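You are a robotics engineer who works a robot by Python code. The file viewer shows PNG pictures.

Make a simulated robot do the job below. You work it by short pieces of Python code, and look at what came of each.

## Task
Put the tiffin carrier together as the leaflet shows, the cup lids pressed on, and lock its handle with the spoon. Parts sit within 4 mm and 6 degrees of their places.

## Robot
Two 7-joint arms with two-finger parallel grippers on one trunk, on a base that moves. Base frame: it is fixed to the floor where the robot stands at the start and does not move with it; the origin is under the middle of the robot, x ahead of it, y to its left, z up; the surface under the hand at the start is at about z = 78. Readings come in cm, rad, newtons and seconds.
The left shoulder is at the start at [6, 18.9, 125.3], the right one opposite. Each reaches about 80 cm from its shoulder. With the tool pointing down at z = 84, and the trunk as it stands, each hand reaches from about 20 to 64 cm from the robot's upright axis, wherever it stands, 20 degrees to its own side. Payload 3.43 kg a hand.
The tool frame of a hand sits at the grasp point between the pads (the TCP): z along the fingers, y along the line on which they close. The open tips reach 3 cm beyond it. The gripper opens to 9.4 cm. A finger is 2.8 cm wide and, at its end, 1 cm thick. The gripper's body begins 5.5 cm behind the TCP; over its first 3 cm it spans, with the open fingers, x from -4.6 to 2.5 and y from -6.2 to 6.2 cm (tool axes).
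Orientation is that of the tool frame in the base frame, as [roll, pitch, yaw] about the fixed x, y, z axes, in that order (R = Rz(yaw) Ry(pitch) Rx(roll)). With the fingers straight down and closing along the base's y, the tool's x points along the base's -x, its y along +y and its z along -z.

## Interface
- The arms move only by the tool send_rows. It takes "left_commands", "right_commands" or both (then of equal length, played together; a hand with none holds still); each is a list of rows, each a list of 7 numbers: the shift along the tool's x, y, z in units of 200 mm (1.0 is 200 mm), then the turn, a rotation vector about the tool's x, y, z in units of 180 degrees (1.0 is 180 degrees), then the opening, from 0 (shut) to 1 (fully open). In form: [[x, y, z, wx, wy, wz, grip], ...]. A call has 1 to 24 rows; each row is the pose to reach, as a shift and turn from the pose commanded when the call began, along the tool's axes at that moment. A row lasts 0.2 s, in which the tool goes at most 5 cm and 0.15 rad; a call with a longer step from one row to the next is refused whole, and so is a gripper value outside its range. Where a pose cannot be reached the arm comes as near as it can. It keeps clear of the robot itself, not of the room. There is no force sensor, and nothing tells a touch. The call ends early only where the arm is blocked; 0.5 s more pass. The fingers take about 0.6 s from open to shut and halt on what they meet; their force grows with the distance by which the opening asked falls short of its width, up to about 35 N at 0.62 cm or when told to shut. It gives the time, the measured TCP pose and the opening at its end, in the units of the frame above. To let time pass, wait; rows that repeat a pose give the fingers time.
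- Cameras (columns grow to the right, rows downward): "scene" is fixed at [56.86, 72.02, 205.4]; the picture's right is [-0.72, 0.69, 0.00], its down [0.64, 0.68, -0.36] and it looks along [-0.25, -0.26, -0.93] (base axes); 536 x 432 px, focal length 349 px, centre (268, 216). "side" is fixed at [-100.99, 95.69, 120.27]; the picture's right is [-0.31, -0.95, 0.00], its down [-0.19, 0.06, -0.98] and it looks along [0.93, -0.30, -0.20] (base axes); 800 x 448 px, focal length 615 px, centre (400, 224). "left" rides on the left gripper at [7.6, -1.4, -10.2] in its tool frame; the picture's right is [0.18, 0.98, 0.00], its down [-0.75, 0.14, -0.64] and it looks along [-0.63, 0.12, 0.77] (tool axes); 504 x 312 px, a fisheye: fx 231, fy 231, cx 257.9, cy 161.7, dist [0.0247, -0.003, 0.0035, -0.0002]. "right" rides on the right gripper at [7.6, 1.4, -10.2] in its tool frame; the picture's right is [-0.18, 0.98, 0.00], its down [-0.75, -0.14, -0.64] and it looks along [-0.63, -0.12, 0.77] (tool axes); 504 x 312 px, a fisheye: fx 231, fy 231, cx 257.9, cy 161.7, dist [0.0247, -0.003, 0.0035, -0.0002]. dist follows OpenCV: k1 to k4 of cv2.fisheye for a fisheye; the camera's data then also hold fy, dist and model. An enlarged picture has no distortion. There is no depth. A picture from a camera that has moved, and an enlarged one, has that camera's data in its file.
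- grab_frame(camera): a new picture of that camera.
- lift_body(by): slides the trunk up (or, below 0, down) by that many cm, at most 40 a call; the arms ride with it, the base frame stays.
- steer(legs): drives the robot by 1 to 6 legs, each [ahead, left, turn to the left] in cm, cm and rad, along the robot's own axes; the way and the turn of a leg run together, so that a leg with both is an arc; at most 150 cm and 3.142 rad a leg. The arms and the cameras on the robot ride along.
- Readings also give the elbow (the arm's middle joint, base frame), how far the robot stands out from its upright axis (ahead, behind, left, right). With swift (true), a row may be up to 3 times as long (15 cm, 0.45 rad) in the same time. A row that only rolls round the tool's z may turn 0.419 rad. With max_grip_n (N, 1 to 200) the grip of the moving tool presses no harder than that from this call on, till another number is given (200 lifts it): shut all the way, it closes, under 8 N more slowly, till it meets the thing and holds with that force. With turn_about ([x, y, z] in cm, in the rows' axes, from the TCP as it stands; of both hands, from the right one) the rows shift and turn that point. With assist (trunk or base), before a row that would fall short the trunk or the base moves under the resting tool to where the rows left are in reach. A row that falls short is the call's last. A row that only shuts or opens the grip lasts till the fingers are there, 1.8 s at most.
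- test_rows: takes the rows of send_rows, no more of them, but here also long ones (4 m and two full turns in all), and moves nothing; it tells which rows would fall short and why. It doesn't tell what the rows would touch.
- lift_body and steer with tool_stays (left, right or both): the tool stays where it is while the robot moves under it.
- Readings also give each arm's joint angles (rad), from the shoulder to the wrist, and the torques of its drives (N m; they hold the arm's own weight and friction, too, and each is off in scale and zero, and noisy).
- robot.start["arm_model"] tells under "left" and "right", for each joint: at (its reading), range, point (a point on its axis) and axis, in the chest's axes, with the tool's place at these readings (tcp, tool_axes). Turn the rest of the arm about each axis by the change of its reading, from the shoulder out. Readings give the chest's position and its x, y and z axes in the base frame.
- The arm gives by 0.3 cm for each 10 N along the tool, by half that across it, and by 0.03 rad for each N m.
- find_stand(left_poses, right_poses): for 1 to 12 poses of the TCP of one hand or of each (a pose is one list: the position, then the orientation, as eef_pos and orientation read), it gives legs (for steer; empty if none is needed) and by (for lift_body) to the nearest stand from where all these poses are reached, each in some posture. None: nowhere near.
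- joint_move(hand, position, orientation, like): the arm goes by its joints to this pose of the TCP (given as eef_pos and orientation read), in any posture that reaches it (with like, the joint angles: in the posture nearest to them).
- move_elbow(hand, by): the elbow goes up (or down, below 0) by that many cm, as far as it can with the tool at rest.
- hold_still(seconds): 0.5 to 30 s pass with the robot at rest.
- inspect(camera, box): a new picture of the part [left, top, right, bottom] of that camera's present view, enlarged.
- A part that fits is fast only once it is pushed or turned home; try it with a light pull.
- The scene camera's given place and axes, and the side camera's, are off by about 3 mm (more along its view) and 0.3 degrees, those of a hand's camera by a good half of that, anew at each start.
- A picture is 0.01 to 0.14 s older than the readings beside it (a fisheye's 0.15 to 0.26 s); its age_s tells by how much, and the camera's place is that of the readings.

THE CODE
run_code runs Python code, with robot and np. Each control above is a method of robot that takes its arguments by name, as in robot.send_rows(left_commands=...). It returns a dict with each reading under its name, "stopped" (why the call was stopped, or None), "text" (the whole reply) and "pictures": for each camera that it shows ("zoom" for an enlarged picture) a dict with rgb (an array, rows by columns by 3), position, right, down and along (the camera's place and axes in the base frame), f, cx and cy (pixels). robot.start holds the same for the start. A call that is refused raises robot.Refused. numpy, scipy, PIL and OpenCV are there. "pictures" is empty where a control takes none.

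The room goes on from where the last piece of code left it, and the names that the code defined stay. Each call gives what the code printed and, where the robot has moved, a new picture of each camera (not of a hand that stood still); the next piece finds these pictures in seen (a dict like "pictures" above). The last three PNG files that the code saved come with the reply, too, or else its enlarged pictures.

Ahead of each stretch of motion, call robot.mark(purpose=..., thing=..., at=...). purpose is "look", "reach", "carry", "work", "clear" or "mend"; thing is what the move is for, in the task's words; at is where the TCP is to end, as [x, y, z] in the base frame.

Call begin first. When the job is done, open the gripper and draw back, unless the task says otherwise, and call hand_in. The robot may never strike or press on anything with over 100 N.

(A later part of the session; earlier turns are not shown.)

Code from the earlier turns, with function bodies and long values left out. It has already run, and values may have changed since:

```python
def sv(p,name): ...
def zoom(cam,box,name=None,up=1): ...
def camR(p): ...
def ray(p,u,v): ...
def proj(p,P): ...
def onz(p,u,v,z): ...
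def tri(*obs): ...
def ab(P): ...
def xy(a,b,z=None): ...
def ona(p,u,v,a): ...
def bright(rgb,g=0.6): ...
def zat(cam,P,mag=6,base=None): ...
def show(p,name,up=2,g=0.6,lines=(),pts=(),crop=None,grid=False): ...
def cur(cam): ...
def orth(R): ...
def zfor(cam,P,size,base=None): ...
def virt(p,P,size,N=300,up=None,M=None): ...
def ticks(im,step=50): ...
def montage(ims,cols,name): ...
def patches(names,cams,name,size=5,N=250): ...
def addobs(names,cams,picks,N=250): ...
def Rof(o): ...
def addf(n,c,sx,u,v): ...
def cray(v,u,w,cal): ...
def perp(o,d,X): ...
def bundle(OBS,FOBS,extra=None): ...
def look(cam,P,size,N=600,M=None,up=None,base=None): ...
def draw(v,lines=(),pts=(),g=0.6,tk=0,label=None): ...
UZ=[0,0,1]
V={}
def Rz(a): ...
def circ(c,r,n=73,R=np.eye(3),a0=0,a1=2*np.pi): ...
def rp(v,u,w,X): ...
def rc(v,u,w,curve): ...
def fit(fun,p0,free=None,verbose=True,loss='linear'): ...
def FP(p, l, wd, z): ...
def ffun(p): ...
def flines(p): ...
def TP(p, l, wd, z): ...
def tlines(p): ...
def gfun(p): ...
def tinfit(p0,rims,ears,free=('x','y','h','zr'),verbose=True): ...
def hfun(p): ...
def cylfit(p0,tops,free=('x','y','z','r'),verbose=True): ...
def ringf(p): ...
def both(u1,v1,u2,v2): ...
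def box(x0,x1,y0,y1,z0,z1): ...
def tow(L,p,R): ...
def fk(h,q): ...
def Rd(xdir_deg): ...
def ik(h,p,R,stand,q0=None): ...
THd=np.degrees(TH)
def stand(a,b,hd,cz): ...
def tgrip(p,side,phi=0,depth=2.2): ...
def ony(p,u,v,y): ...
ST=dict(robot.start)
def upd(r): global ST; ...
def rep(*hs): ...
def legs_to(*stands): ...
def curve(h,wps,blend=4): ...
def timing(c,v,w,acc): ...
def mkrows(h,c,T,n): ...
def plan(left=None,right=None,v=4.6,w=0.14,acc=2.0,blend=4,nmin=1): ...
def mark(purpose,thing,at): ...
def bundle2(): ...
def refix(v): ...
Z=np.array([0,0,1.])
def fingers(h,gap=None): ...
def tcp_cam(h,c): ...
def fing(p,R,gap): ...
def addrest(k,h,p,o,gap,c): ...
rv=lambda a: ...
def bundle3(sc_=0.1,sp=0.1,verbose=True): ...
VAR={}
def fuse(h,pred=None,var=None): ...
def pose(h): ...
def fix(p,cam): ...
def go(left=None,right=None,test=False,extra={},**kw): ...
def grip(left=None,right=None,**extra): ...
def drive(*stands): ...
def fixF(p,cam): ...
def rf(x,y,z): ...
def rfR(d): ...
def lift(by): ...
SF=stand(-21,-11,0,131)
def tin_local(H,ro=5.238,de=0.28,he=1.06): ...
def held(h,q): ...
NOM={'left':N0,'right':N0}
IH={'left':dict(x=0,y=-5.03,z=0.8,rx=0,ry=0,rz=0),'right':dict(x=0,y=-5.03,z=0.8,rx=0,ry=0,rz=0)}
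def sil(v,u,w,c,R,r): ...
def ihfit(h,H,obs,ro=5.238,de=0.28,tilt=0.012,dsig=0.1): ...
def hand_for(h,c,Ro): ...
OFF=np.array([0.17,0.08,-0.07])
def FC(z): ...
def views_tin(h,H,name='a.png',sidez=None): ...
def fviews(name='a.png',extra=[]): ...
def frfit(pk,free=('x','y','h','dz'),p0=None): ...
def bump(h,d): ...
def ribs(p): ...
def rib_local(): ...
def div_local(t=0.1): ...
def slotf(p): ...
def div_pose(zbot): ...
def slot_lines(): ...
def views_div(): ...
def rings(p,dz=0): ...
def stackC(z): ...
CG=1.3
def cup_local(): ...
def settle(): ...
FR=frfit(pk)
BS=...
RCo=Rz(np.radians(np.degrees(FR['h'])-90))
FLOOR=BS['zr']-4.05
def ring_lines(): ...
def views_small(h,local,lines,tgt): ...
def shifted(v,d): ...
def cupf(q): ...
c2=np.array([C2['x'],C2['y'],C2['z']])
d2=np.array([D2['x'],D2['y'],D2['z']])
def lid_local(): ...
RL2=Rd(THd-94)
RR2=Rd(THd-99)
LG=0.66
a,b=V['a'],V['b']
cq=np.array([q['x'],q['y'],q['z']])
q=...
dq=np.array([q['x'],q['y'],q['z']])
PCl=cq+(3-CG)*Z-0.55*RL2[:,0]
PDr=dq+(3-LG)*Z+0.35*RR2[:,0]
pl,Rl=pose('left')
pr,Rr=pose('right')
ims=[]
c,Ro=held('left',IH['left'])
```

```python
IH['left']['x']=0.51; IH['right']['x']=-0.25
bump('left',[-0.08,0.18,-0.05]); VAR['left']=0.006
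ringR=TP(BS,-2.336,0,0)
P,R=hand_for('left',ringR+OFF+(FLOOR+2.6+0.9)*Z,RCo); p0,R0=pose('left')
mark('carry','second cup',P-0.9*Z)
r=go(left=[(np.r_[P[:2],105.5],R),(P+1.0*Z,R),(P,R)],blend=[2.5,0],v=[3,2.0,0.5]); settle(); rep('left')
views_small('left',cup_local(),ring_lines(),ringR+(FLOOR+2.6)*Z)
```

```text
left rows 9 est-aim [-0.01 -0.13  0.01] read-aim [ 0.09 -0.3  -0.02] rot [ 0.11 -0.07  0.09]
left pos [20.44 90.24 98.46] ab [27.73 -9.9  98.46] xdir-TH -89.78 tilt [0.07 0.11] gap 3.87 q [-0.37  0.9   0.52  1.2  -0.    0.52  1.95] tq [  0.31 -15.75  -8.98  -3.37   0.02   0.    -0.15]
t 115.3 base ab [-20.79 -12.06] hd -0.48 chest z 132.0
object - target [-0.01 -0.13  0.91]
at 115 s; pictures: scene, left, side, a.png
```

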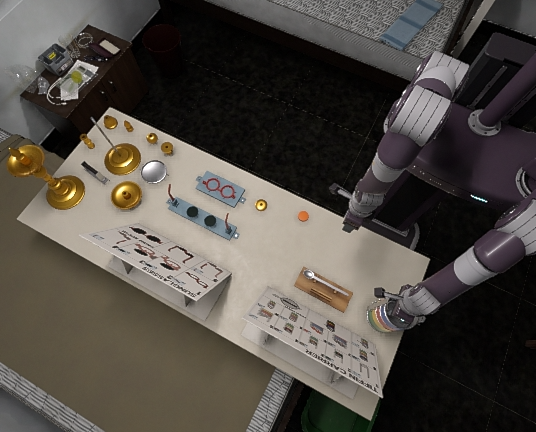

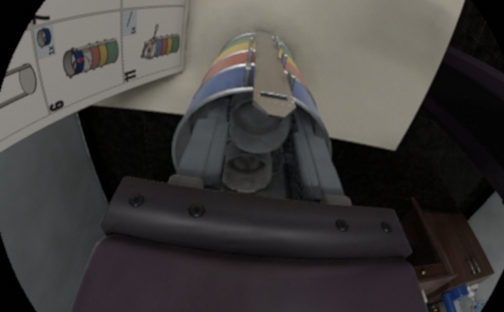

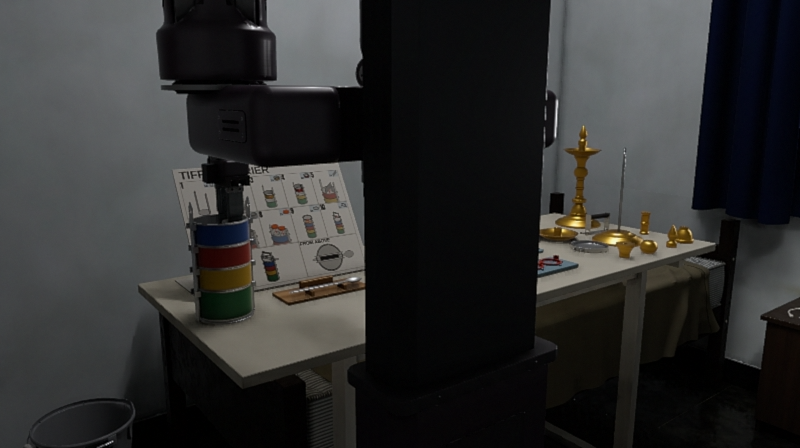

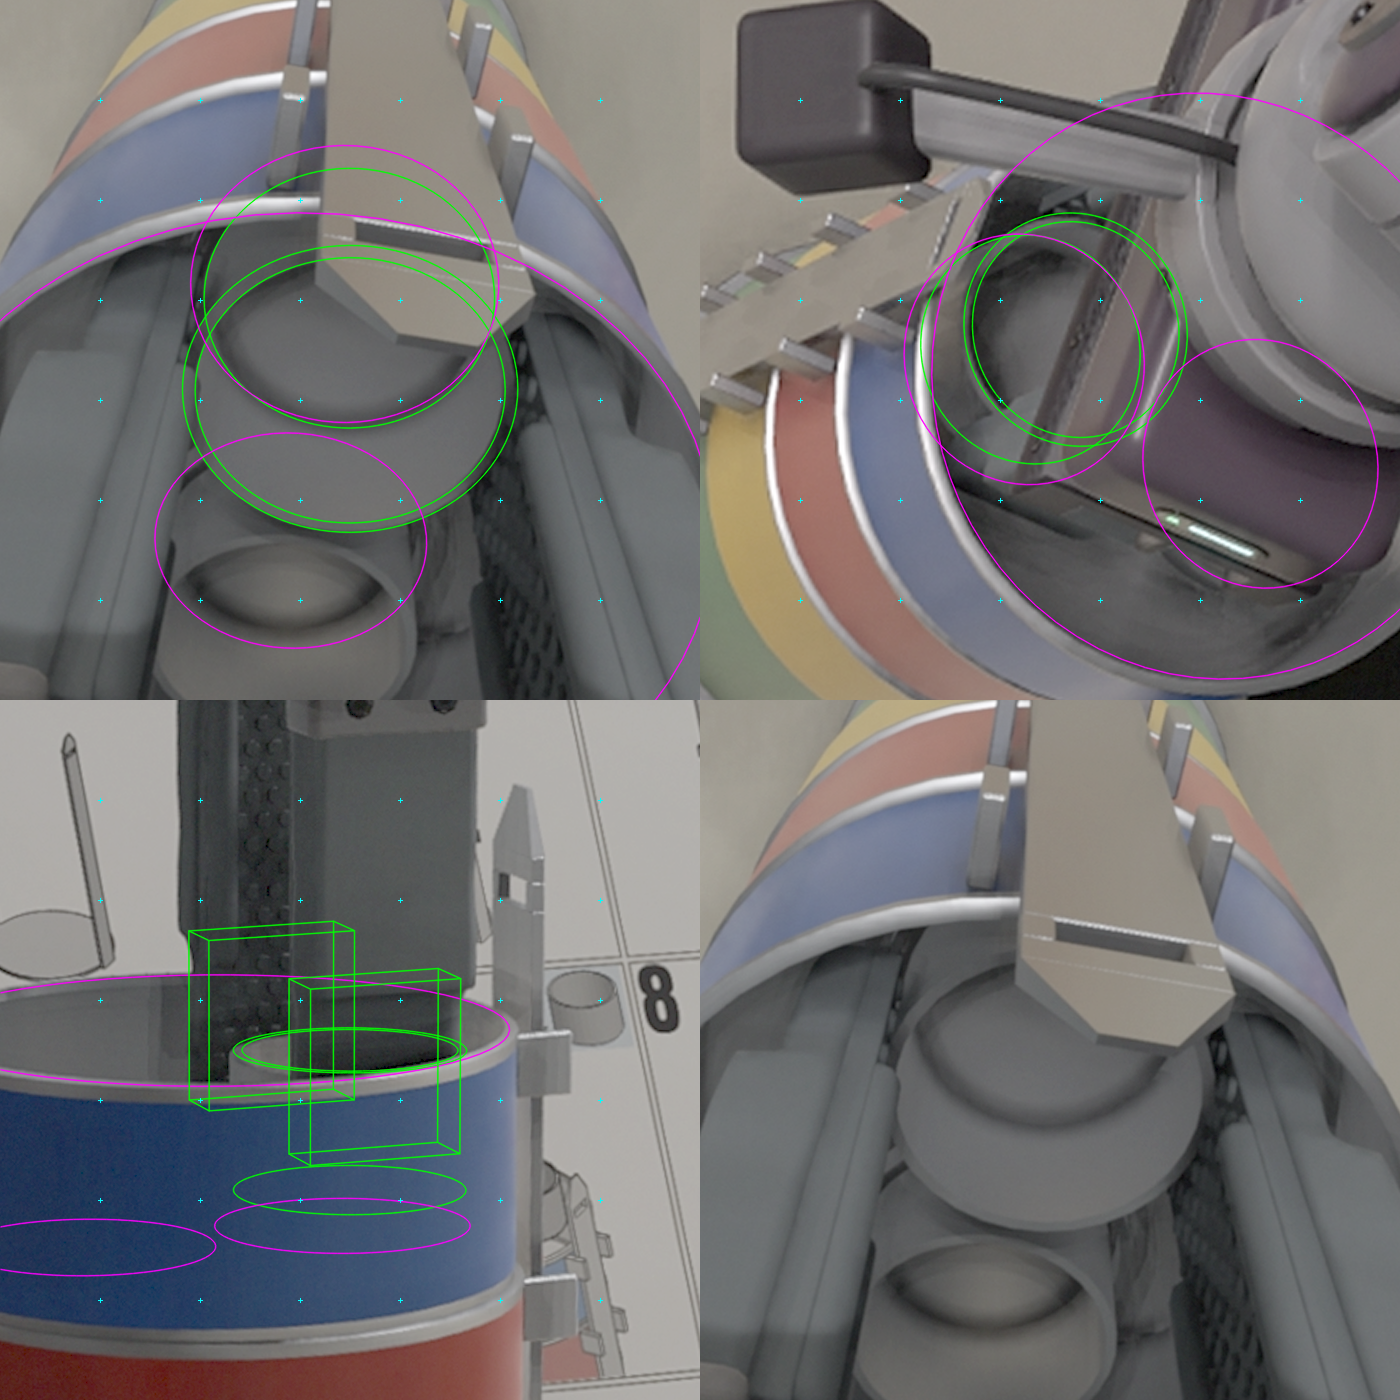

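```python
p0,R0=pose('left'); d=np.array([-0.01,0.08,0])
r=go(left=[(p0+d-0.3*Z,R0),(p0+d-0.93*Z,R0)],v=0.3,acc=0.3,blend=0.1)
old=look('left',held('left',IH['left'])[0]-1.2*Z,9,700)
mark('clear','second cup',xy(14,14,104))
r=grip(left=4.5); rep('left')
views_small('left',cup_local(),ring_lines(),ringR+(FLOOR+2.6)*Z)
montage([draw(old),draw(V['a'])],2,'b.png')
```

```text
left rows 5 est-aim [ 0.02 -0.05  0.05] read-aim [ 0.1  -0.06  0.07] rot [-0.08 -0.    0.06]
left pos [20.45 90.32 97.54] ab [27.77 -9.83 97.54] xdir-TH -89.72 tilt [0.08 0.05] gap 4.46 q [-0.37  0.93  0.52  1.18 -0.    0.51  1.95] tq [  0.28 -15.94  -8.45  -2.97  -0.03  -0.04  -0.11]
t 117.1 base ab [-20.79 -12.06] hd -0.48 chest z 132.0
object - target [ 0.01 -0.05 -0.01]
at 117 s; pictures: scene, left, side, a.png, b.png
```

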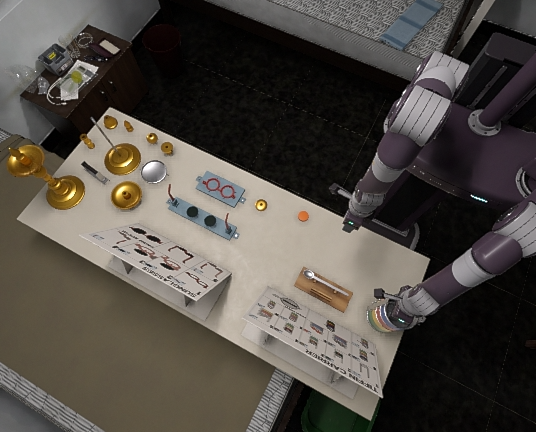

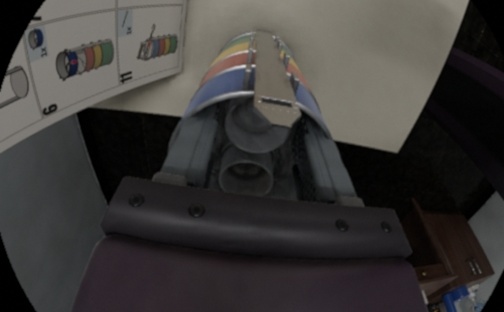

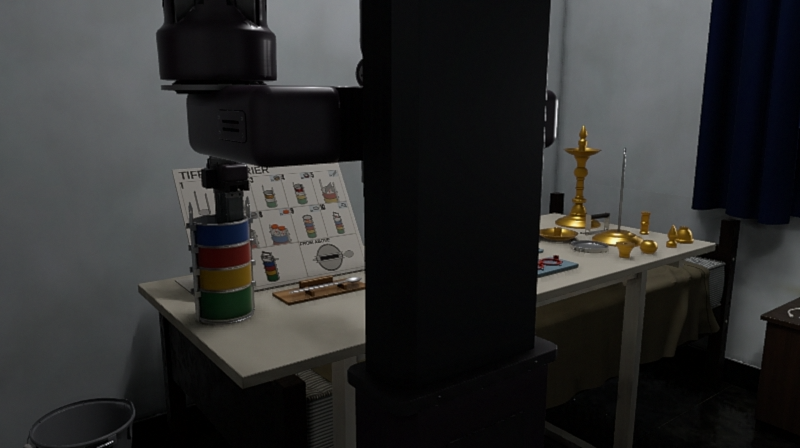

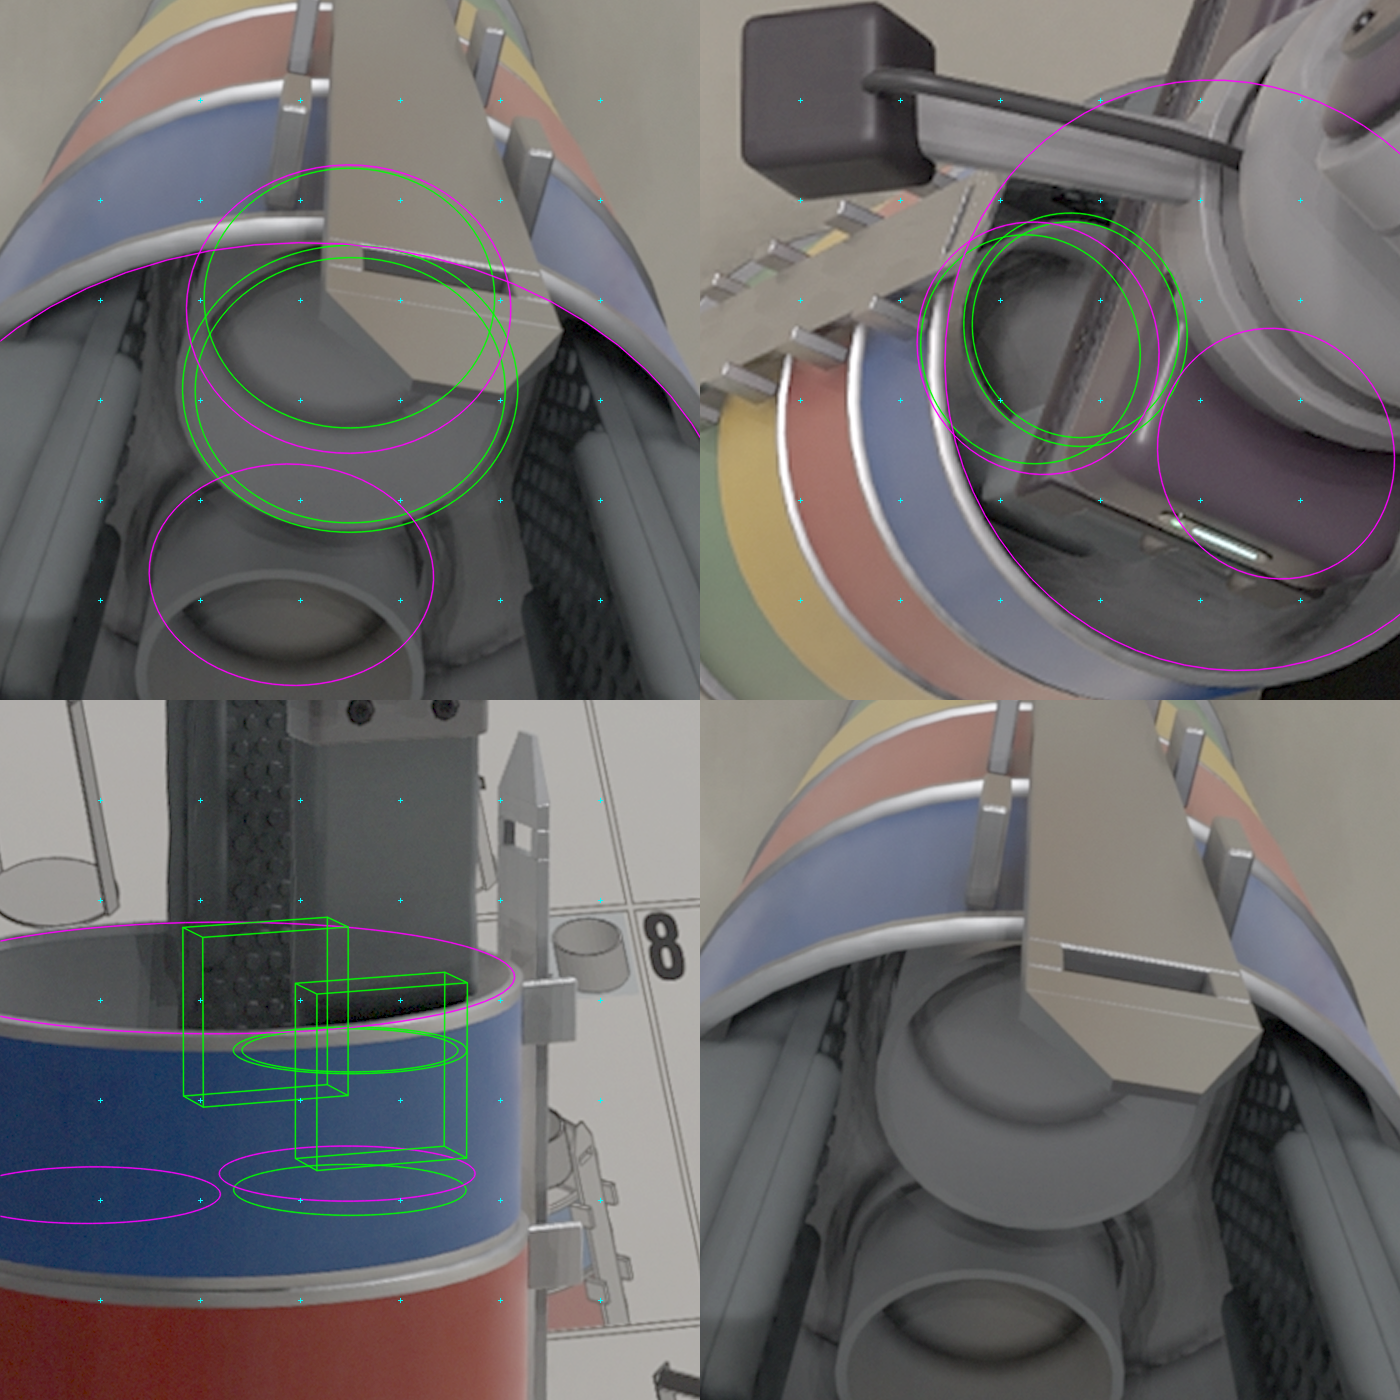

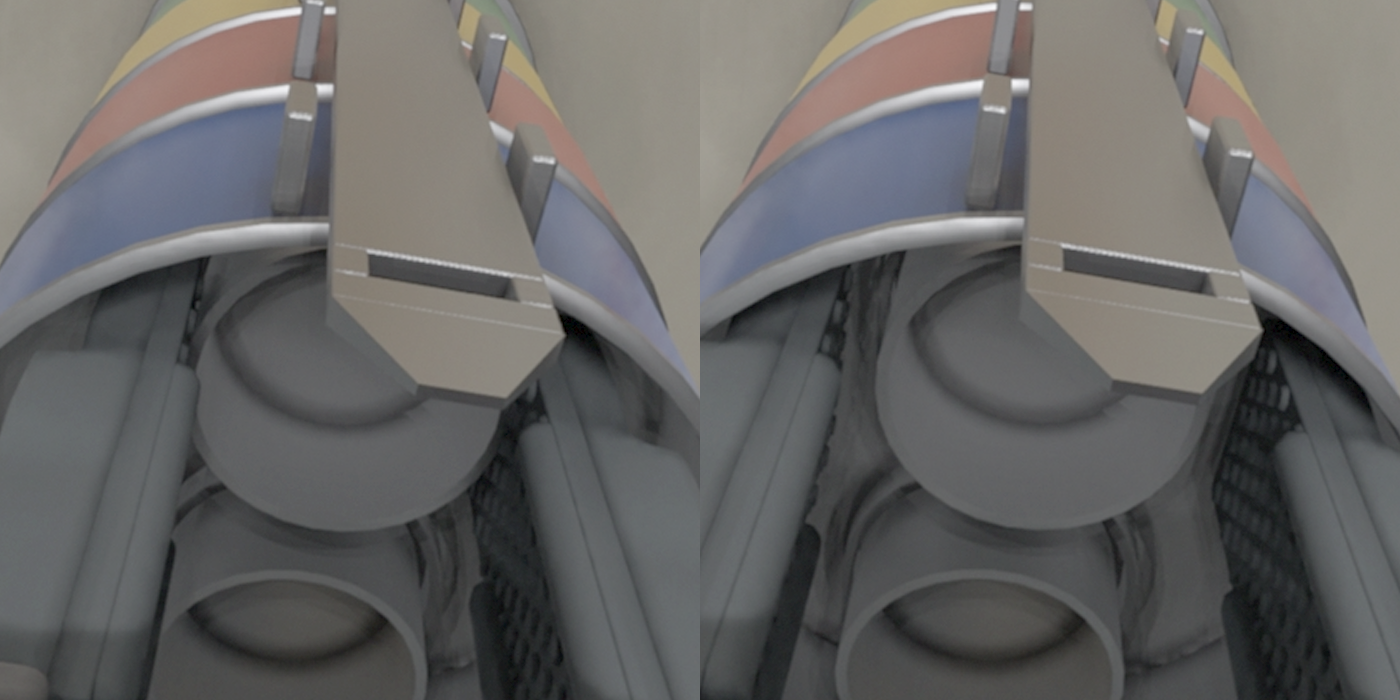

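```python
p0,R0=pose('left')
r=go(left=[(p0+9*Z,R0),(xy(14,14,104),rfR(-90),2.4)],blend=2.5,v=[2.5,4.6]); rep('left')
V['rb']=look('scene',TP(BS,0,0,95.9),12,1000); V['rc']=look('side',[FR['x'],FR['y'],96],14,700,up=UZ)
L=ring_lines()+[circ(TP(BS,s*2.336,0,FLOOR+2.6),1.985) for s in(-1,1)]
montage([draw(V['rb'],tk=100)],1,'a.png'); montage([draw(V['rb'],L),draw(V['rc'],tlines(dict(BS,zb=92.8)))],2,'b.png')
```

```text
left rows 12 est-aim [-0.02  0.16 -0.11] read-aim [ 0.13  0.22 -0.11] rot [-0.3   0.18 -0.17]
left pos [ -0.14 108.75 103.89] ab [ 14.03  14.16 103.89] xdir-TH -90.64 tilt [-0.18 -0.3 ] gap 2.41 q [0.27 0.35 0.79 1.82 0.02 0.18 1.28] tq [  0.38 -10.44  -7.02  -1.84  -0.03   0.    -0.12]
t 120.4 base ab [-20.79 -12.06] hd -0.48 chest z 131.94
at 120 s; pictures: scene, left, side, a.png, b.png
```

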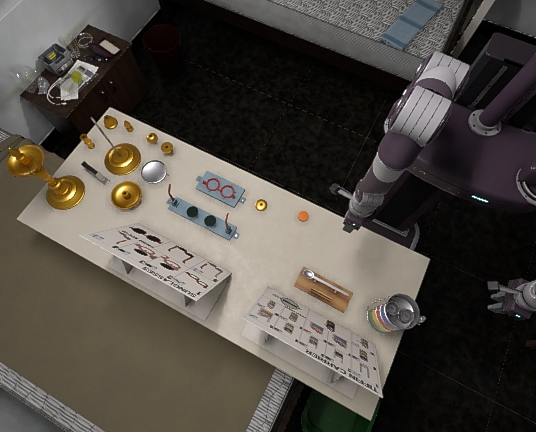

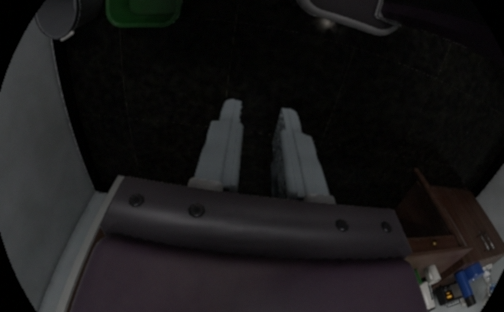

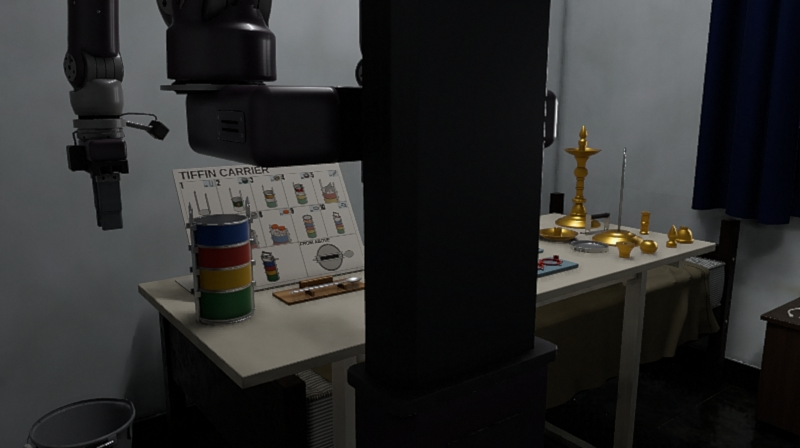

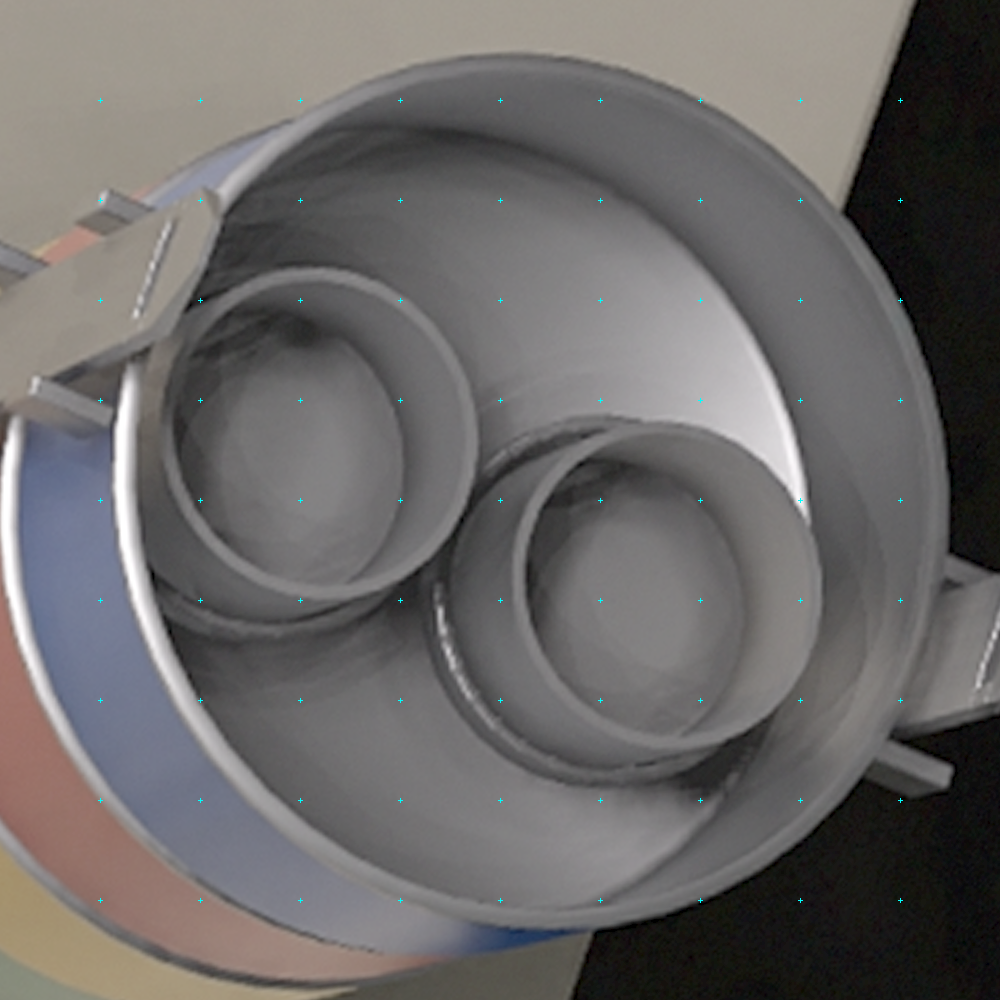

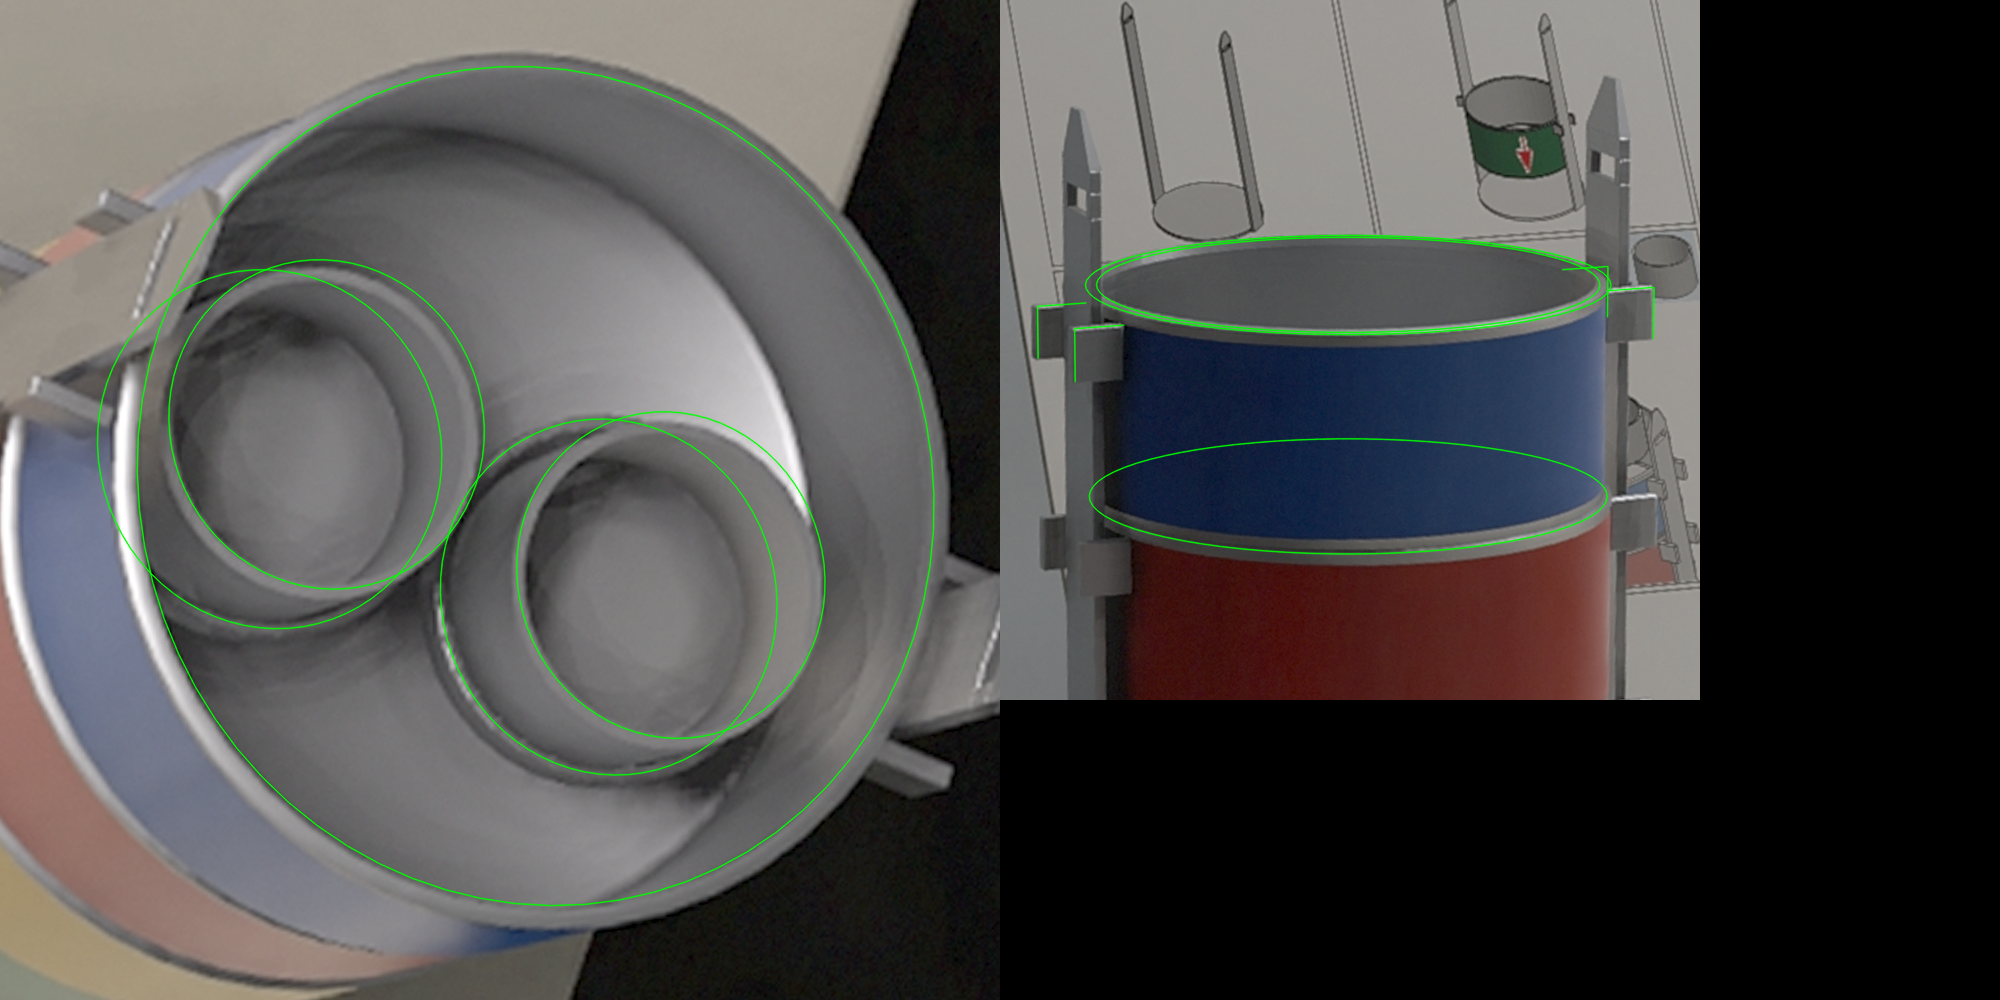

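```python
a=V['rb']
KR=cylfit(dict(x=20.4,y=89.8,z=FLOOR+2.6,r=1.985),[(a,164,425),(a,480,440),(a,315,266),(a,330,600)],free=('x','y','r'))
KL=cylfit(dict(x=19,y=94.2,z=FLOOR+2.6,r=1.985),[(a,513,575),(a,822,590),(a,660,420),(a,675,749)],free=('x','y','r'))
kL=np.array([KL['x'],KL['y'],KL['z']]); kR=np.array([KR['x'],KR['y'],KR['z']])
def cup_lines(): return [circ(kL,1.985),circ(kR,1.985),circ(kL-2*Z,1.985),circ(kR-2*Z,1.985),circ(TP(BS,0,0,BS['zr']),5.02)]
P,R=hand_for('right',kL+OFF+1.55*Z,RCo); p0,R0=pose('right')
mark('carry','cup lid',P-0.8*Z)
r=go(right=[(xy(21,-13,106.5),R),(np.r_[P[:2],105.5],R),(P+1.0*Z,R),(P,R)],blend=[5,2.5,0],v=[4.6,4,2.0,0.5]); settle(); rep('right')
views_small('right',lid_local(),cup_lines(),kL+0.76*Z)
```

```text
{'x': 20.558, 'y': 89.837, 'z': 95.918, 'r': 2.001} rms 0.012 max 0.012
[ 27.72 -10.32]
{'x': 19.074, 'y': 94.284, 'z': 95.918, 'r': 1.994} rms 0.005 max 0.005
[27.71 -5.63]
right rows 14 est-aim [-0.04  0.13  0.04] read-aim [-0.06  0.2   0.01] rot [ 0.13 -0.22 -0.09]
right pos [19.28 94.26 99.78] ab [27.9  -5.72 99.78] xdir-TH -89.96 tilt [0.22 0.13] gap 4.01 q [-0.55  1.29 -0.2   1.44 -0.    0.61 -1.02] tq [ -0.17 -24.29  -7.34  -5.04  -0.03   0.12   0.  ]
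t 124.4 base ab [-20.79 -12.06] hd -0.48 chest z 132.02
object - target [-0.03  0.13  0.83]
at 124 s; pictures: scene, right, side, a.png
```

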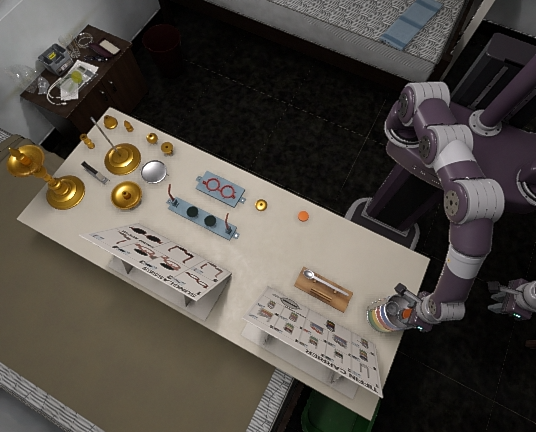

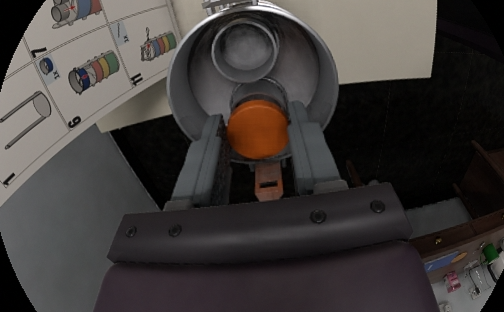

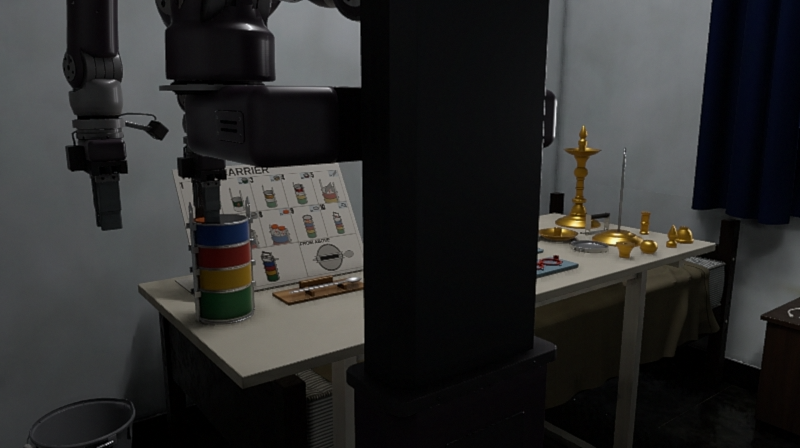

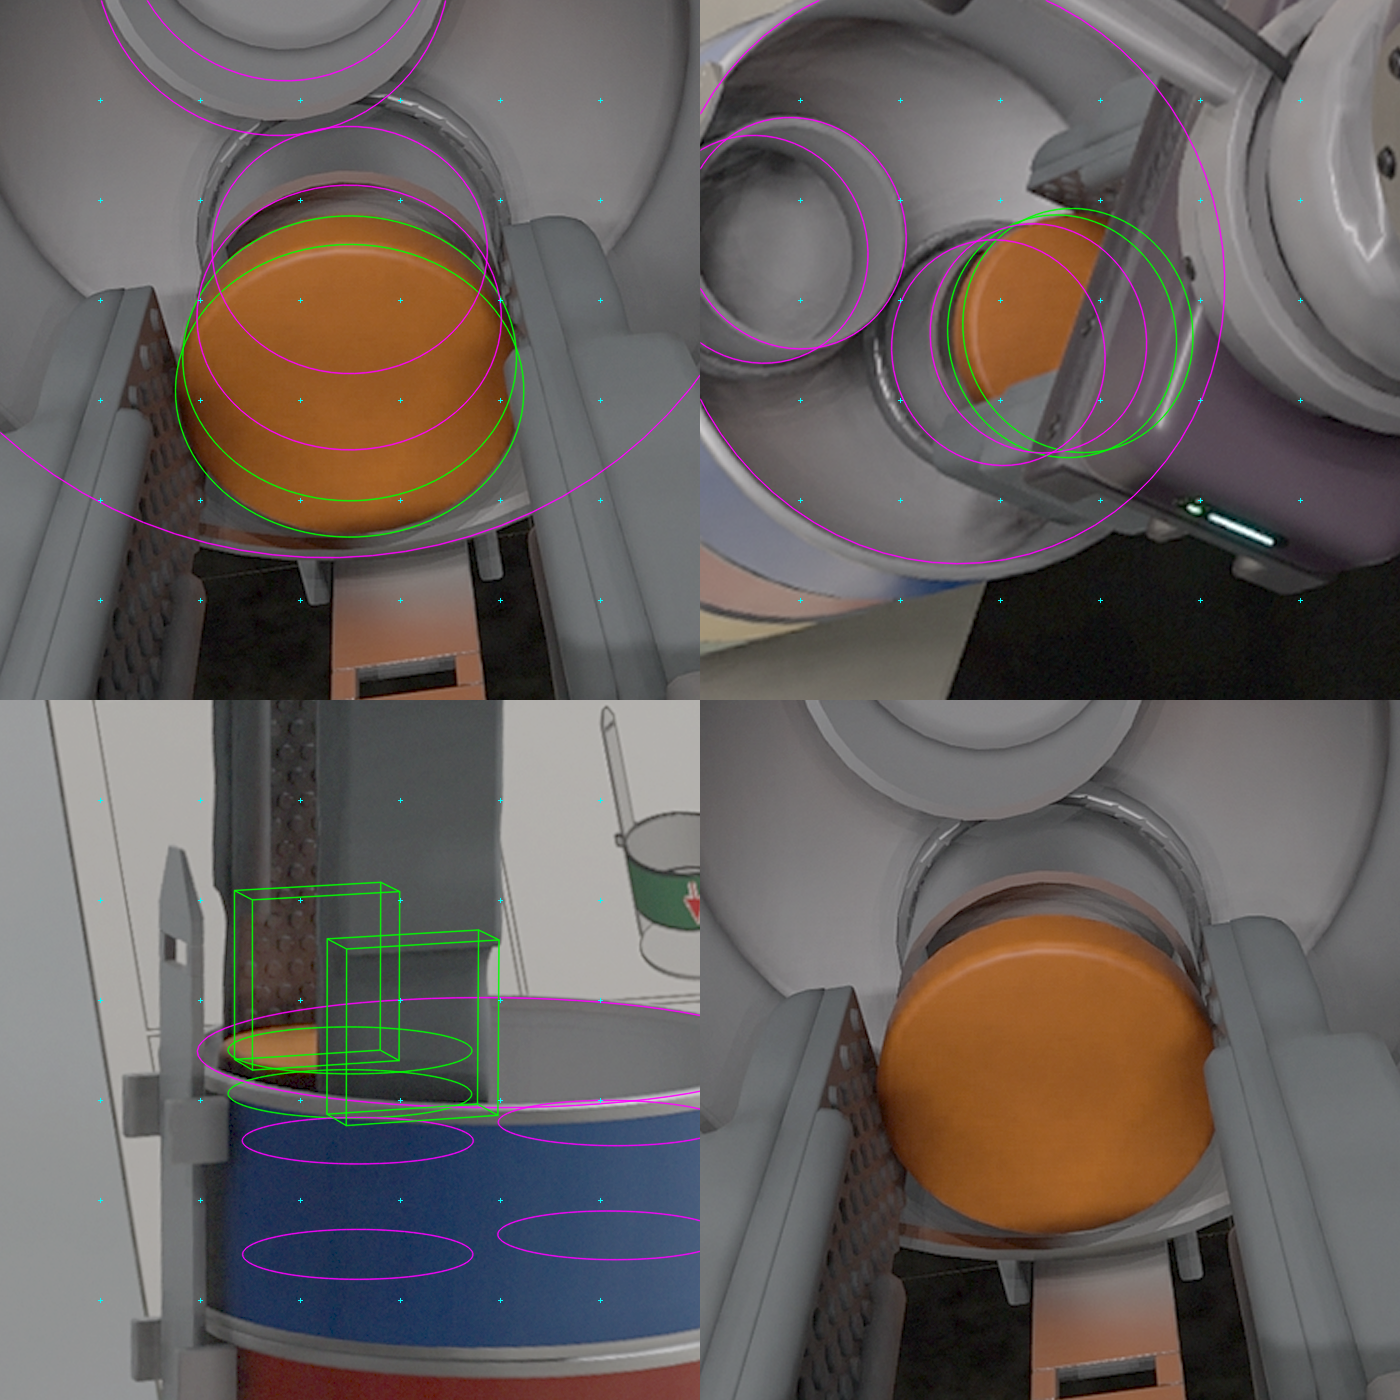

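```python
a,b,c=V['a'],V['b'],V['c']
def lidfit(obs,h='right'):
    def f(q):
        d=np.array([q['dx'],q['dy'],q['dz']]); p,R=pose(h); cc_=p+R@[q['x'],q['y'],q['z']]; r=[]
        for kind,v,u,w in obs:
            own=v['cam']==h; cl=cc_ if own else cc_+d-OFF
            if kind=='top': r.append(rc(v,u,w,circ(cl-0.04*Z,2.07,145)))
            if kind=='skirt': r.append(rc(v,u,w,circ(cl-0.74*Z,2.085,145)))
            if kind=='sil': r.append(sil(v,u,w,cl,np.eye(3),2.09))
            if kind in('kL','kR'): r.append(rc(shifted(v,d),u,w,circ({'kL':kL,'kR':kR}[kind]+OFF,1.995,145)))
        return r+[0.03*q['dx']/0.15,0.03*q['dy']/0.15,0.03*q['dz']/0.1,0.03*q['y']/0.03,0.03*(q['z']-2.34)/0.1]
    q=fit(f,dict(x=IH[h]['x'],y=0,z=2.34,dx=0,dy=0,dz=0)); IH[h].update(x=q['x'],y=q['y'],z=q['z']); bump(h,[q['dx'],q['dy'],q['dz']])
lidfit([('kL',a,350,171),('kL',a,250,205),('kL',a,450,205),('kR',a,285,120),('kR',a,104,1),('kR',a,443,1),('skirt',a,350,215),('top',a,350,534),('top',a,178,390),('skirt',b,251,335),('top',b,372,211),('sil',c,219,360),('top',c,300,326)])
P,R=hand_for('right',kL+OFF+1.2*Z,RCo); p0,R0=pose('right'); print(P-p0)
r=go(right=[(P,R)],v=0.2,acc=0.3); settle(); rep('right')
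views_small('right',lid_local(),cup_lines(),kL+0.76*Z)
```

```text
{'x': -0.206, 'y': 0.009, 'z': 2.292, 'dx': -0.011, 'dy': 0.149, 'dz': 0.03} rms 0.022 max 0.053
[ 0.05 -0.23 -0.47]
right rows 4 est-aim [-0.02 -0.07  0.02] read-aim [-0.06 -0.15  0.04] rot [-0.28  0.16 -0.12]
right pos [19.3  94.1  99.36] ab [27.87 -5.87 99.36] xdir-TH -89.99 tilt [-0.16 -0.28] gap 4.01 q [-0.54  1.3  -0.19  1.43 -0.    0.61 -1.03] tq [ -0.13 -24.18  -7.24  -5.03  -0.02   0.09  -0.02]
t 126.4 base ab [-20.79 -12.06] hd -0.48 chest z 132.02
object - target [-0.03 -0.08  0.46]
at 126 s; pictures: scene, right, side, a.png
```

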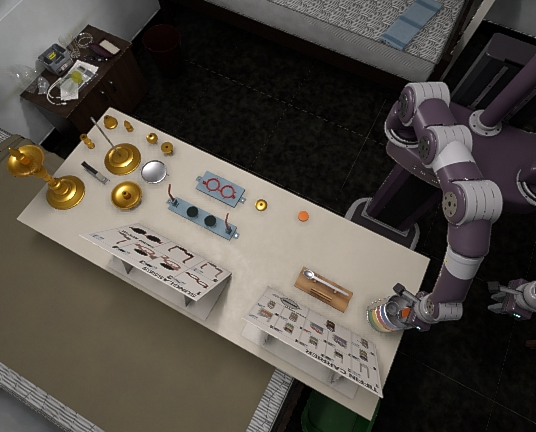

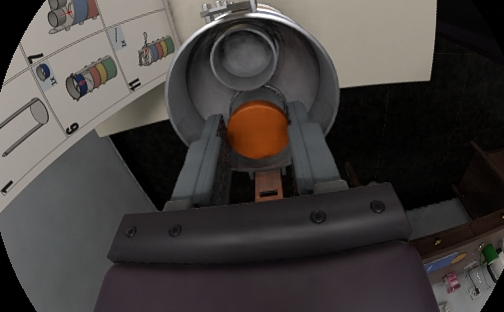

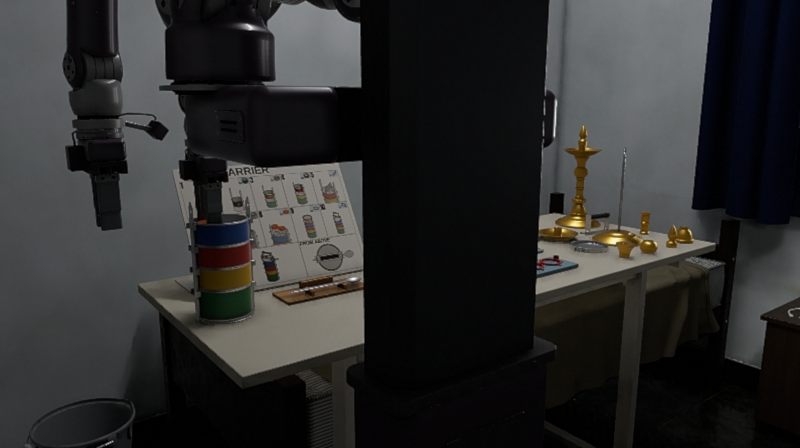

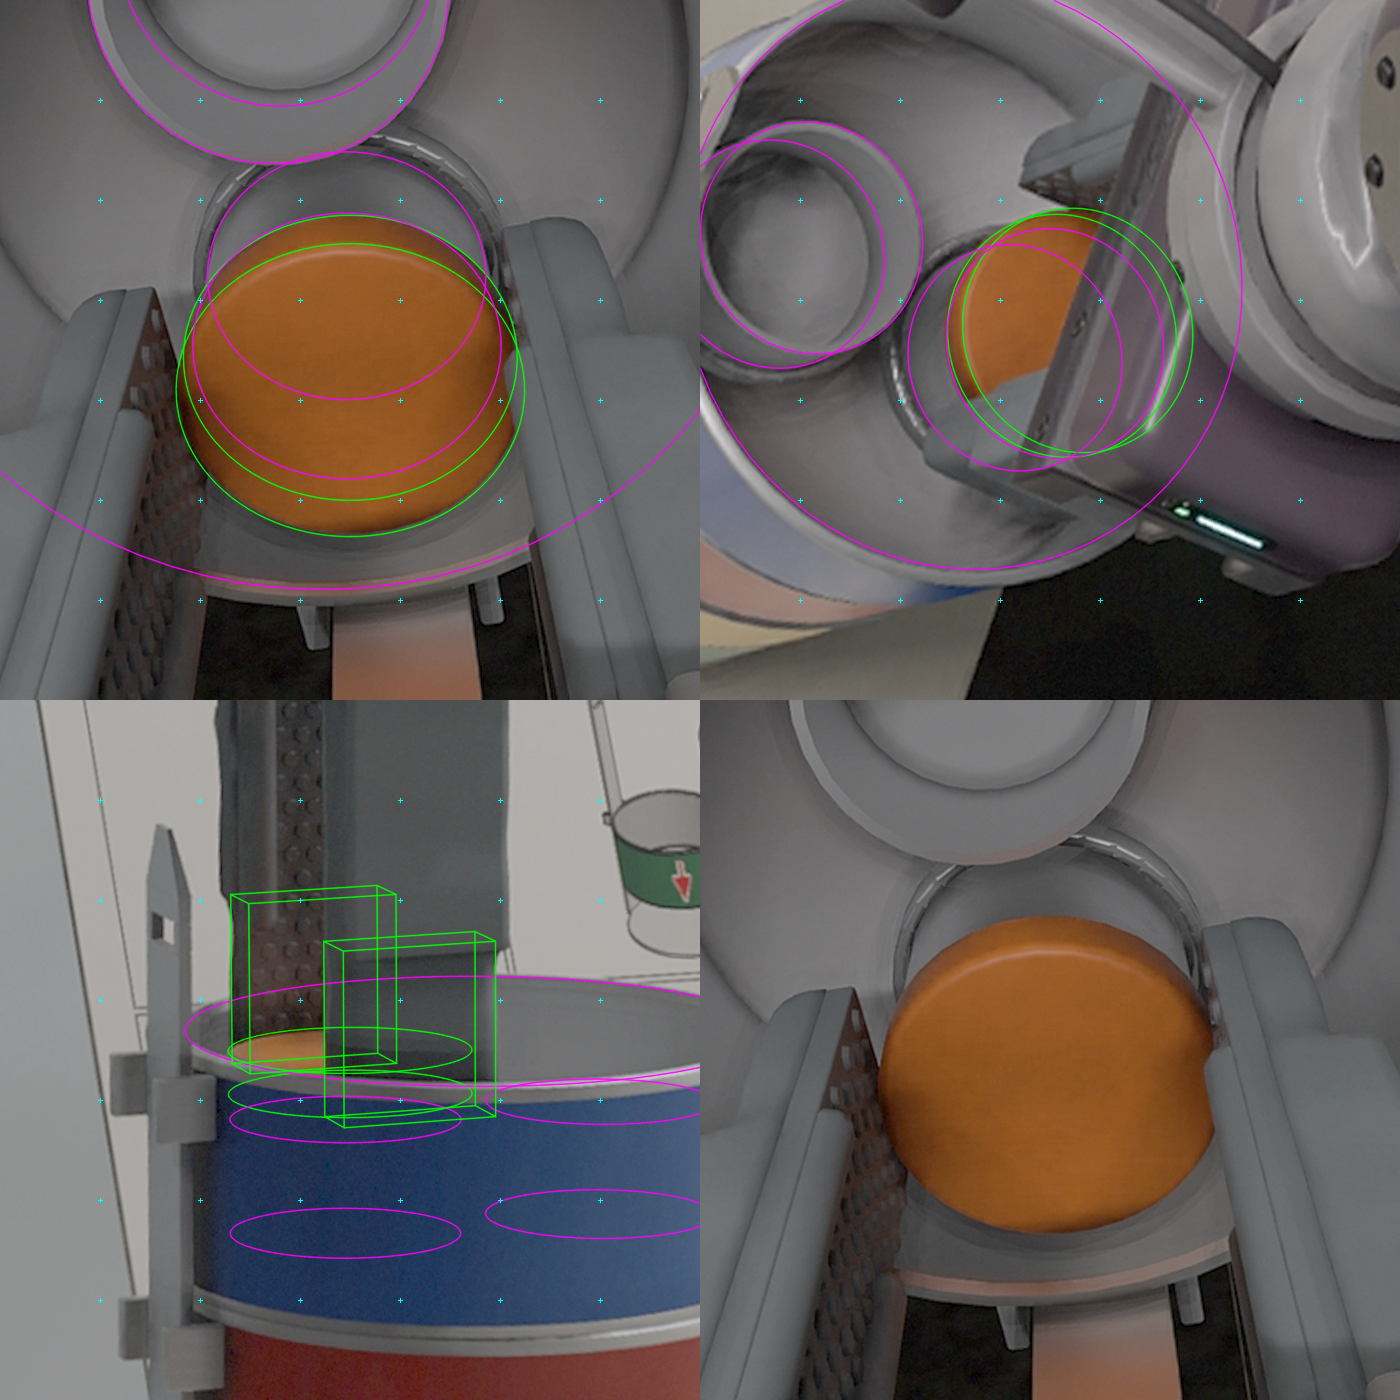

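```python
p0,R0=pose('right'); d=np.array([0.02,0.08,0]); tq0=np.array(ST['right_joint torques']); zr0=ST['right_eef_pos'][2]
mark('work','cup lid',p0-0.45*Z)
r=go(right=[(p0+d-0.12*Z,R0),(p0+d-0.8*Z,R0)],v=0.2,acc=0.3,blend=0.05); settle(); rep('right')
print('dtq',np.array(ST['right_joint torques'])-tq0,'dz read',ST['right_eef_pos'][2]-zr0)
def side_z(name):
    V['c']=look('side',kL+2*Z,7,700,up=UZ); return V['c']
cmd_p=p0+d-0.8*Z
views_small('right',lid_local(),cup_lines(),kL+0.76*Z)
```

```text
right rows 5 est-aim [ 0.02 -0.03  0.15] read-aim [ 0.02 -0.04  0.44] rot [ 0.23 -0.01  0.04]
right pos [19.33 94.15 98.7 ] ab [27.92 -5.83 98.7 ] xdir-TH -89.95 tilt [-0.14 -0.05] gap 4.01 q [-0.54  1.32 -0.19  1.41  0.    0.61 -1.04] tq [  0.29 -17.55  -4.75  -3.19  -0.23   0.04   0.02]
t 128.2 base ab [-20.79 -12.06] hd -0.48 chest z 131.98
dtq [ 0.42  6.63  2.49  1.84 -0.21 -0.05  0.04] dz read -0.39000000000000057
object - target [ 0.01 -0.02 -0.2 ]
at 128 s; pictures: scene, right, side, a.png
```

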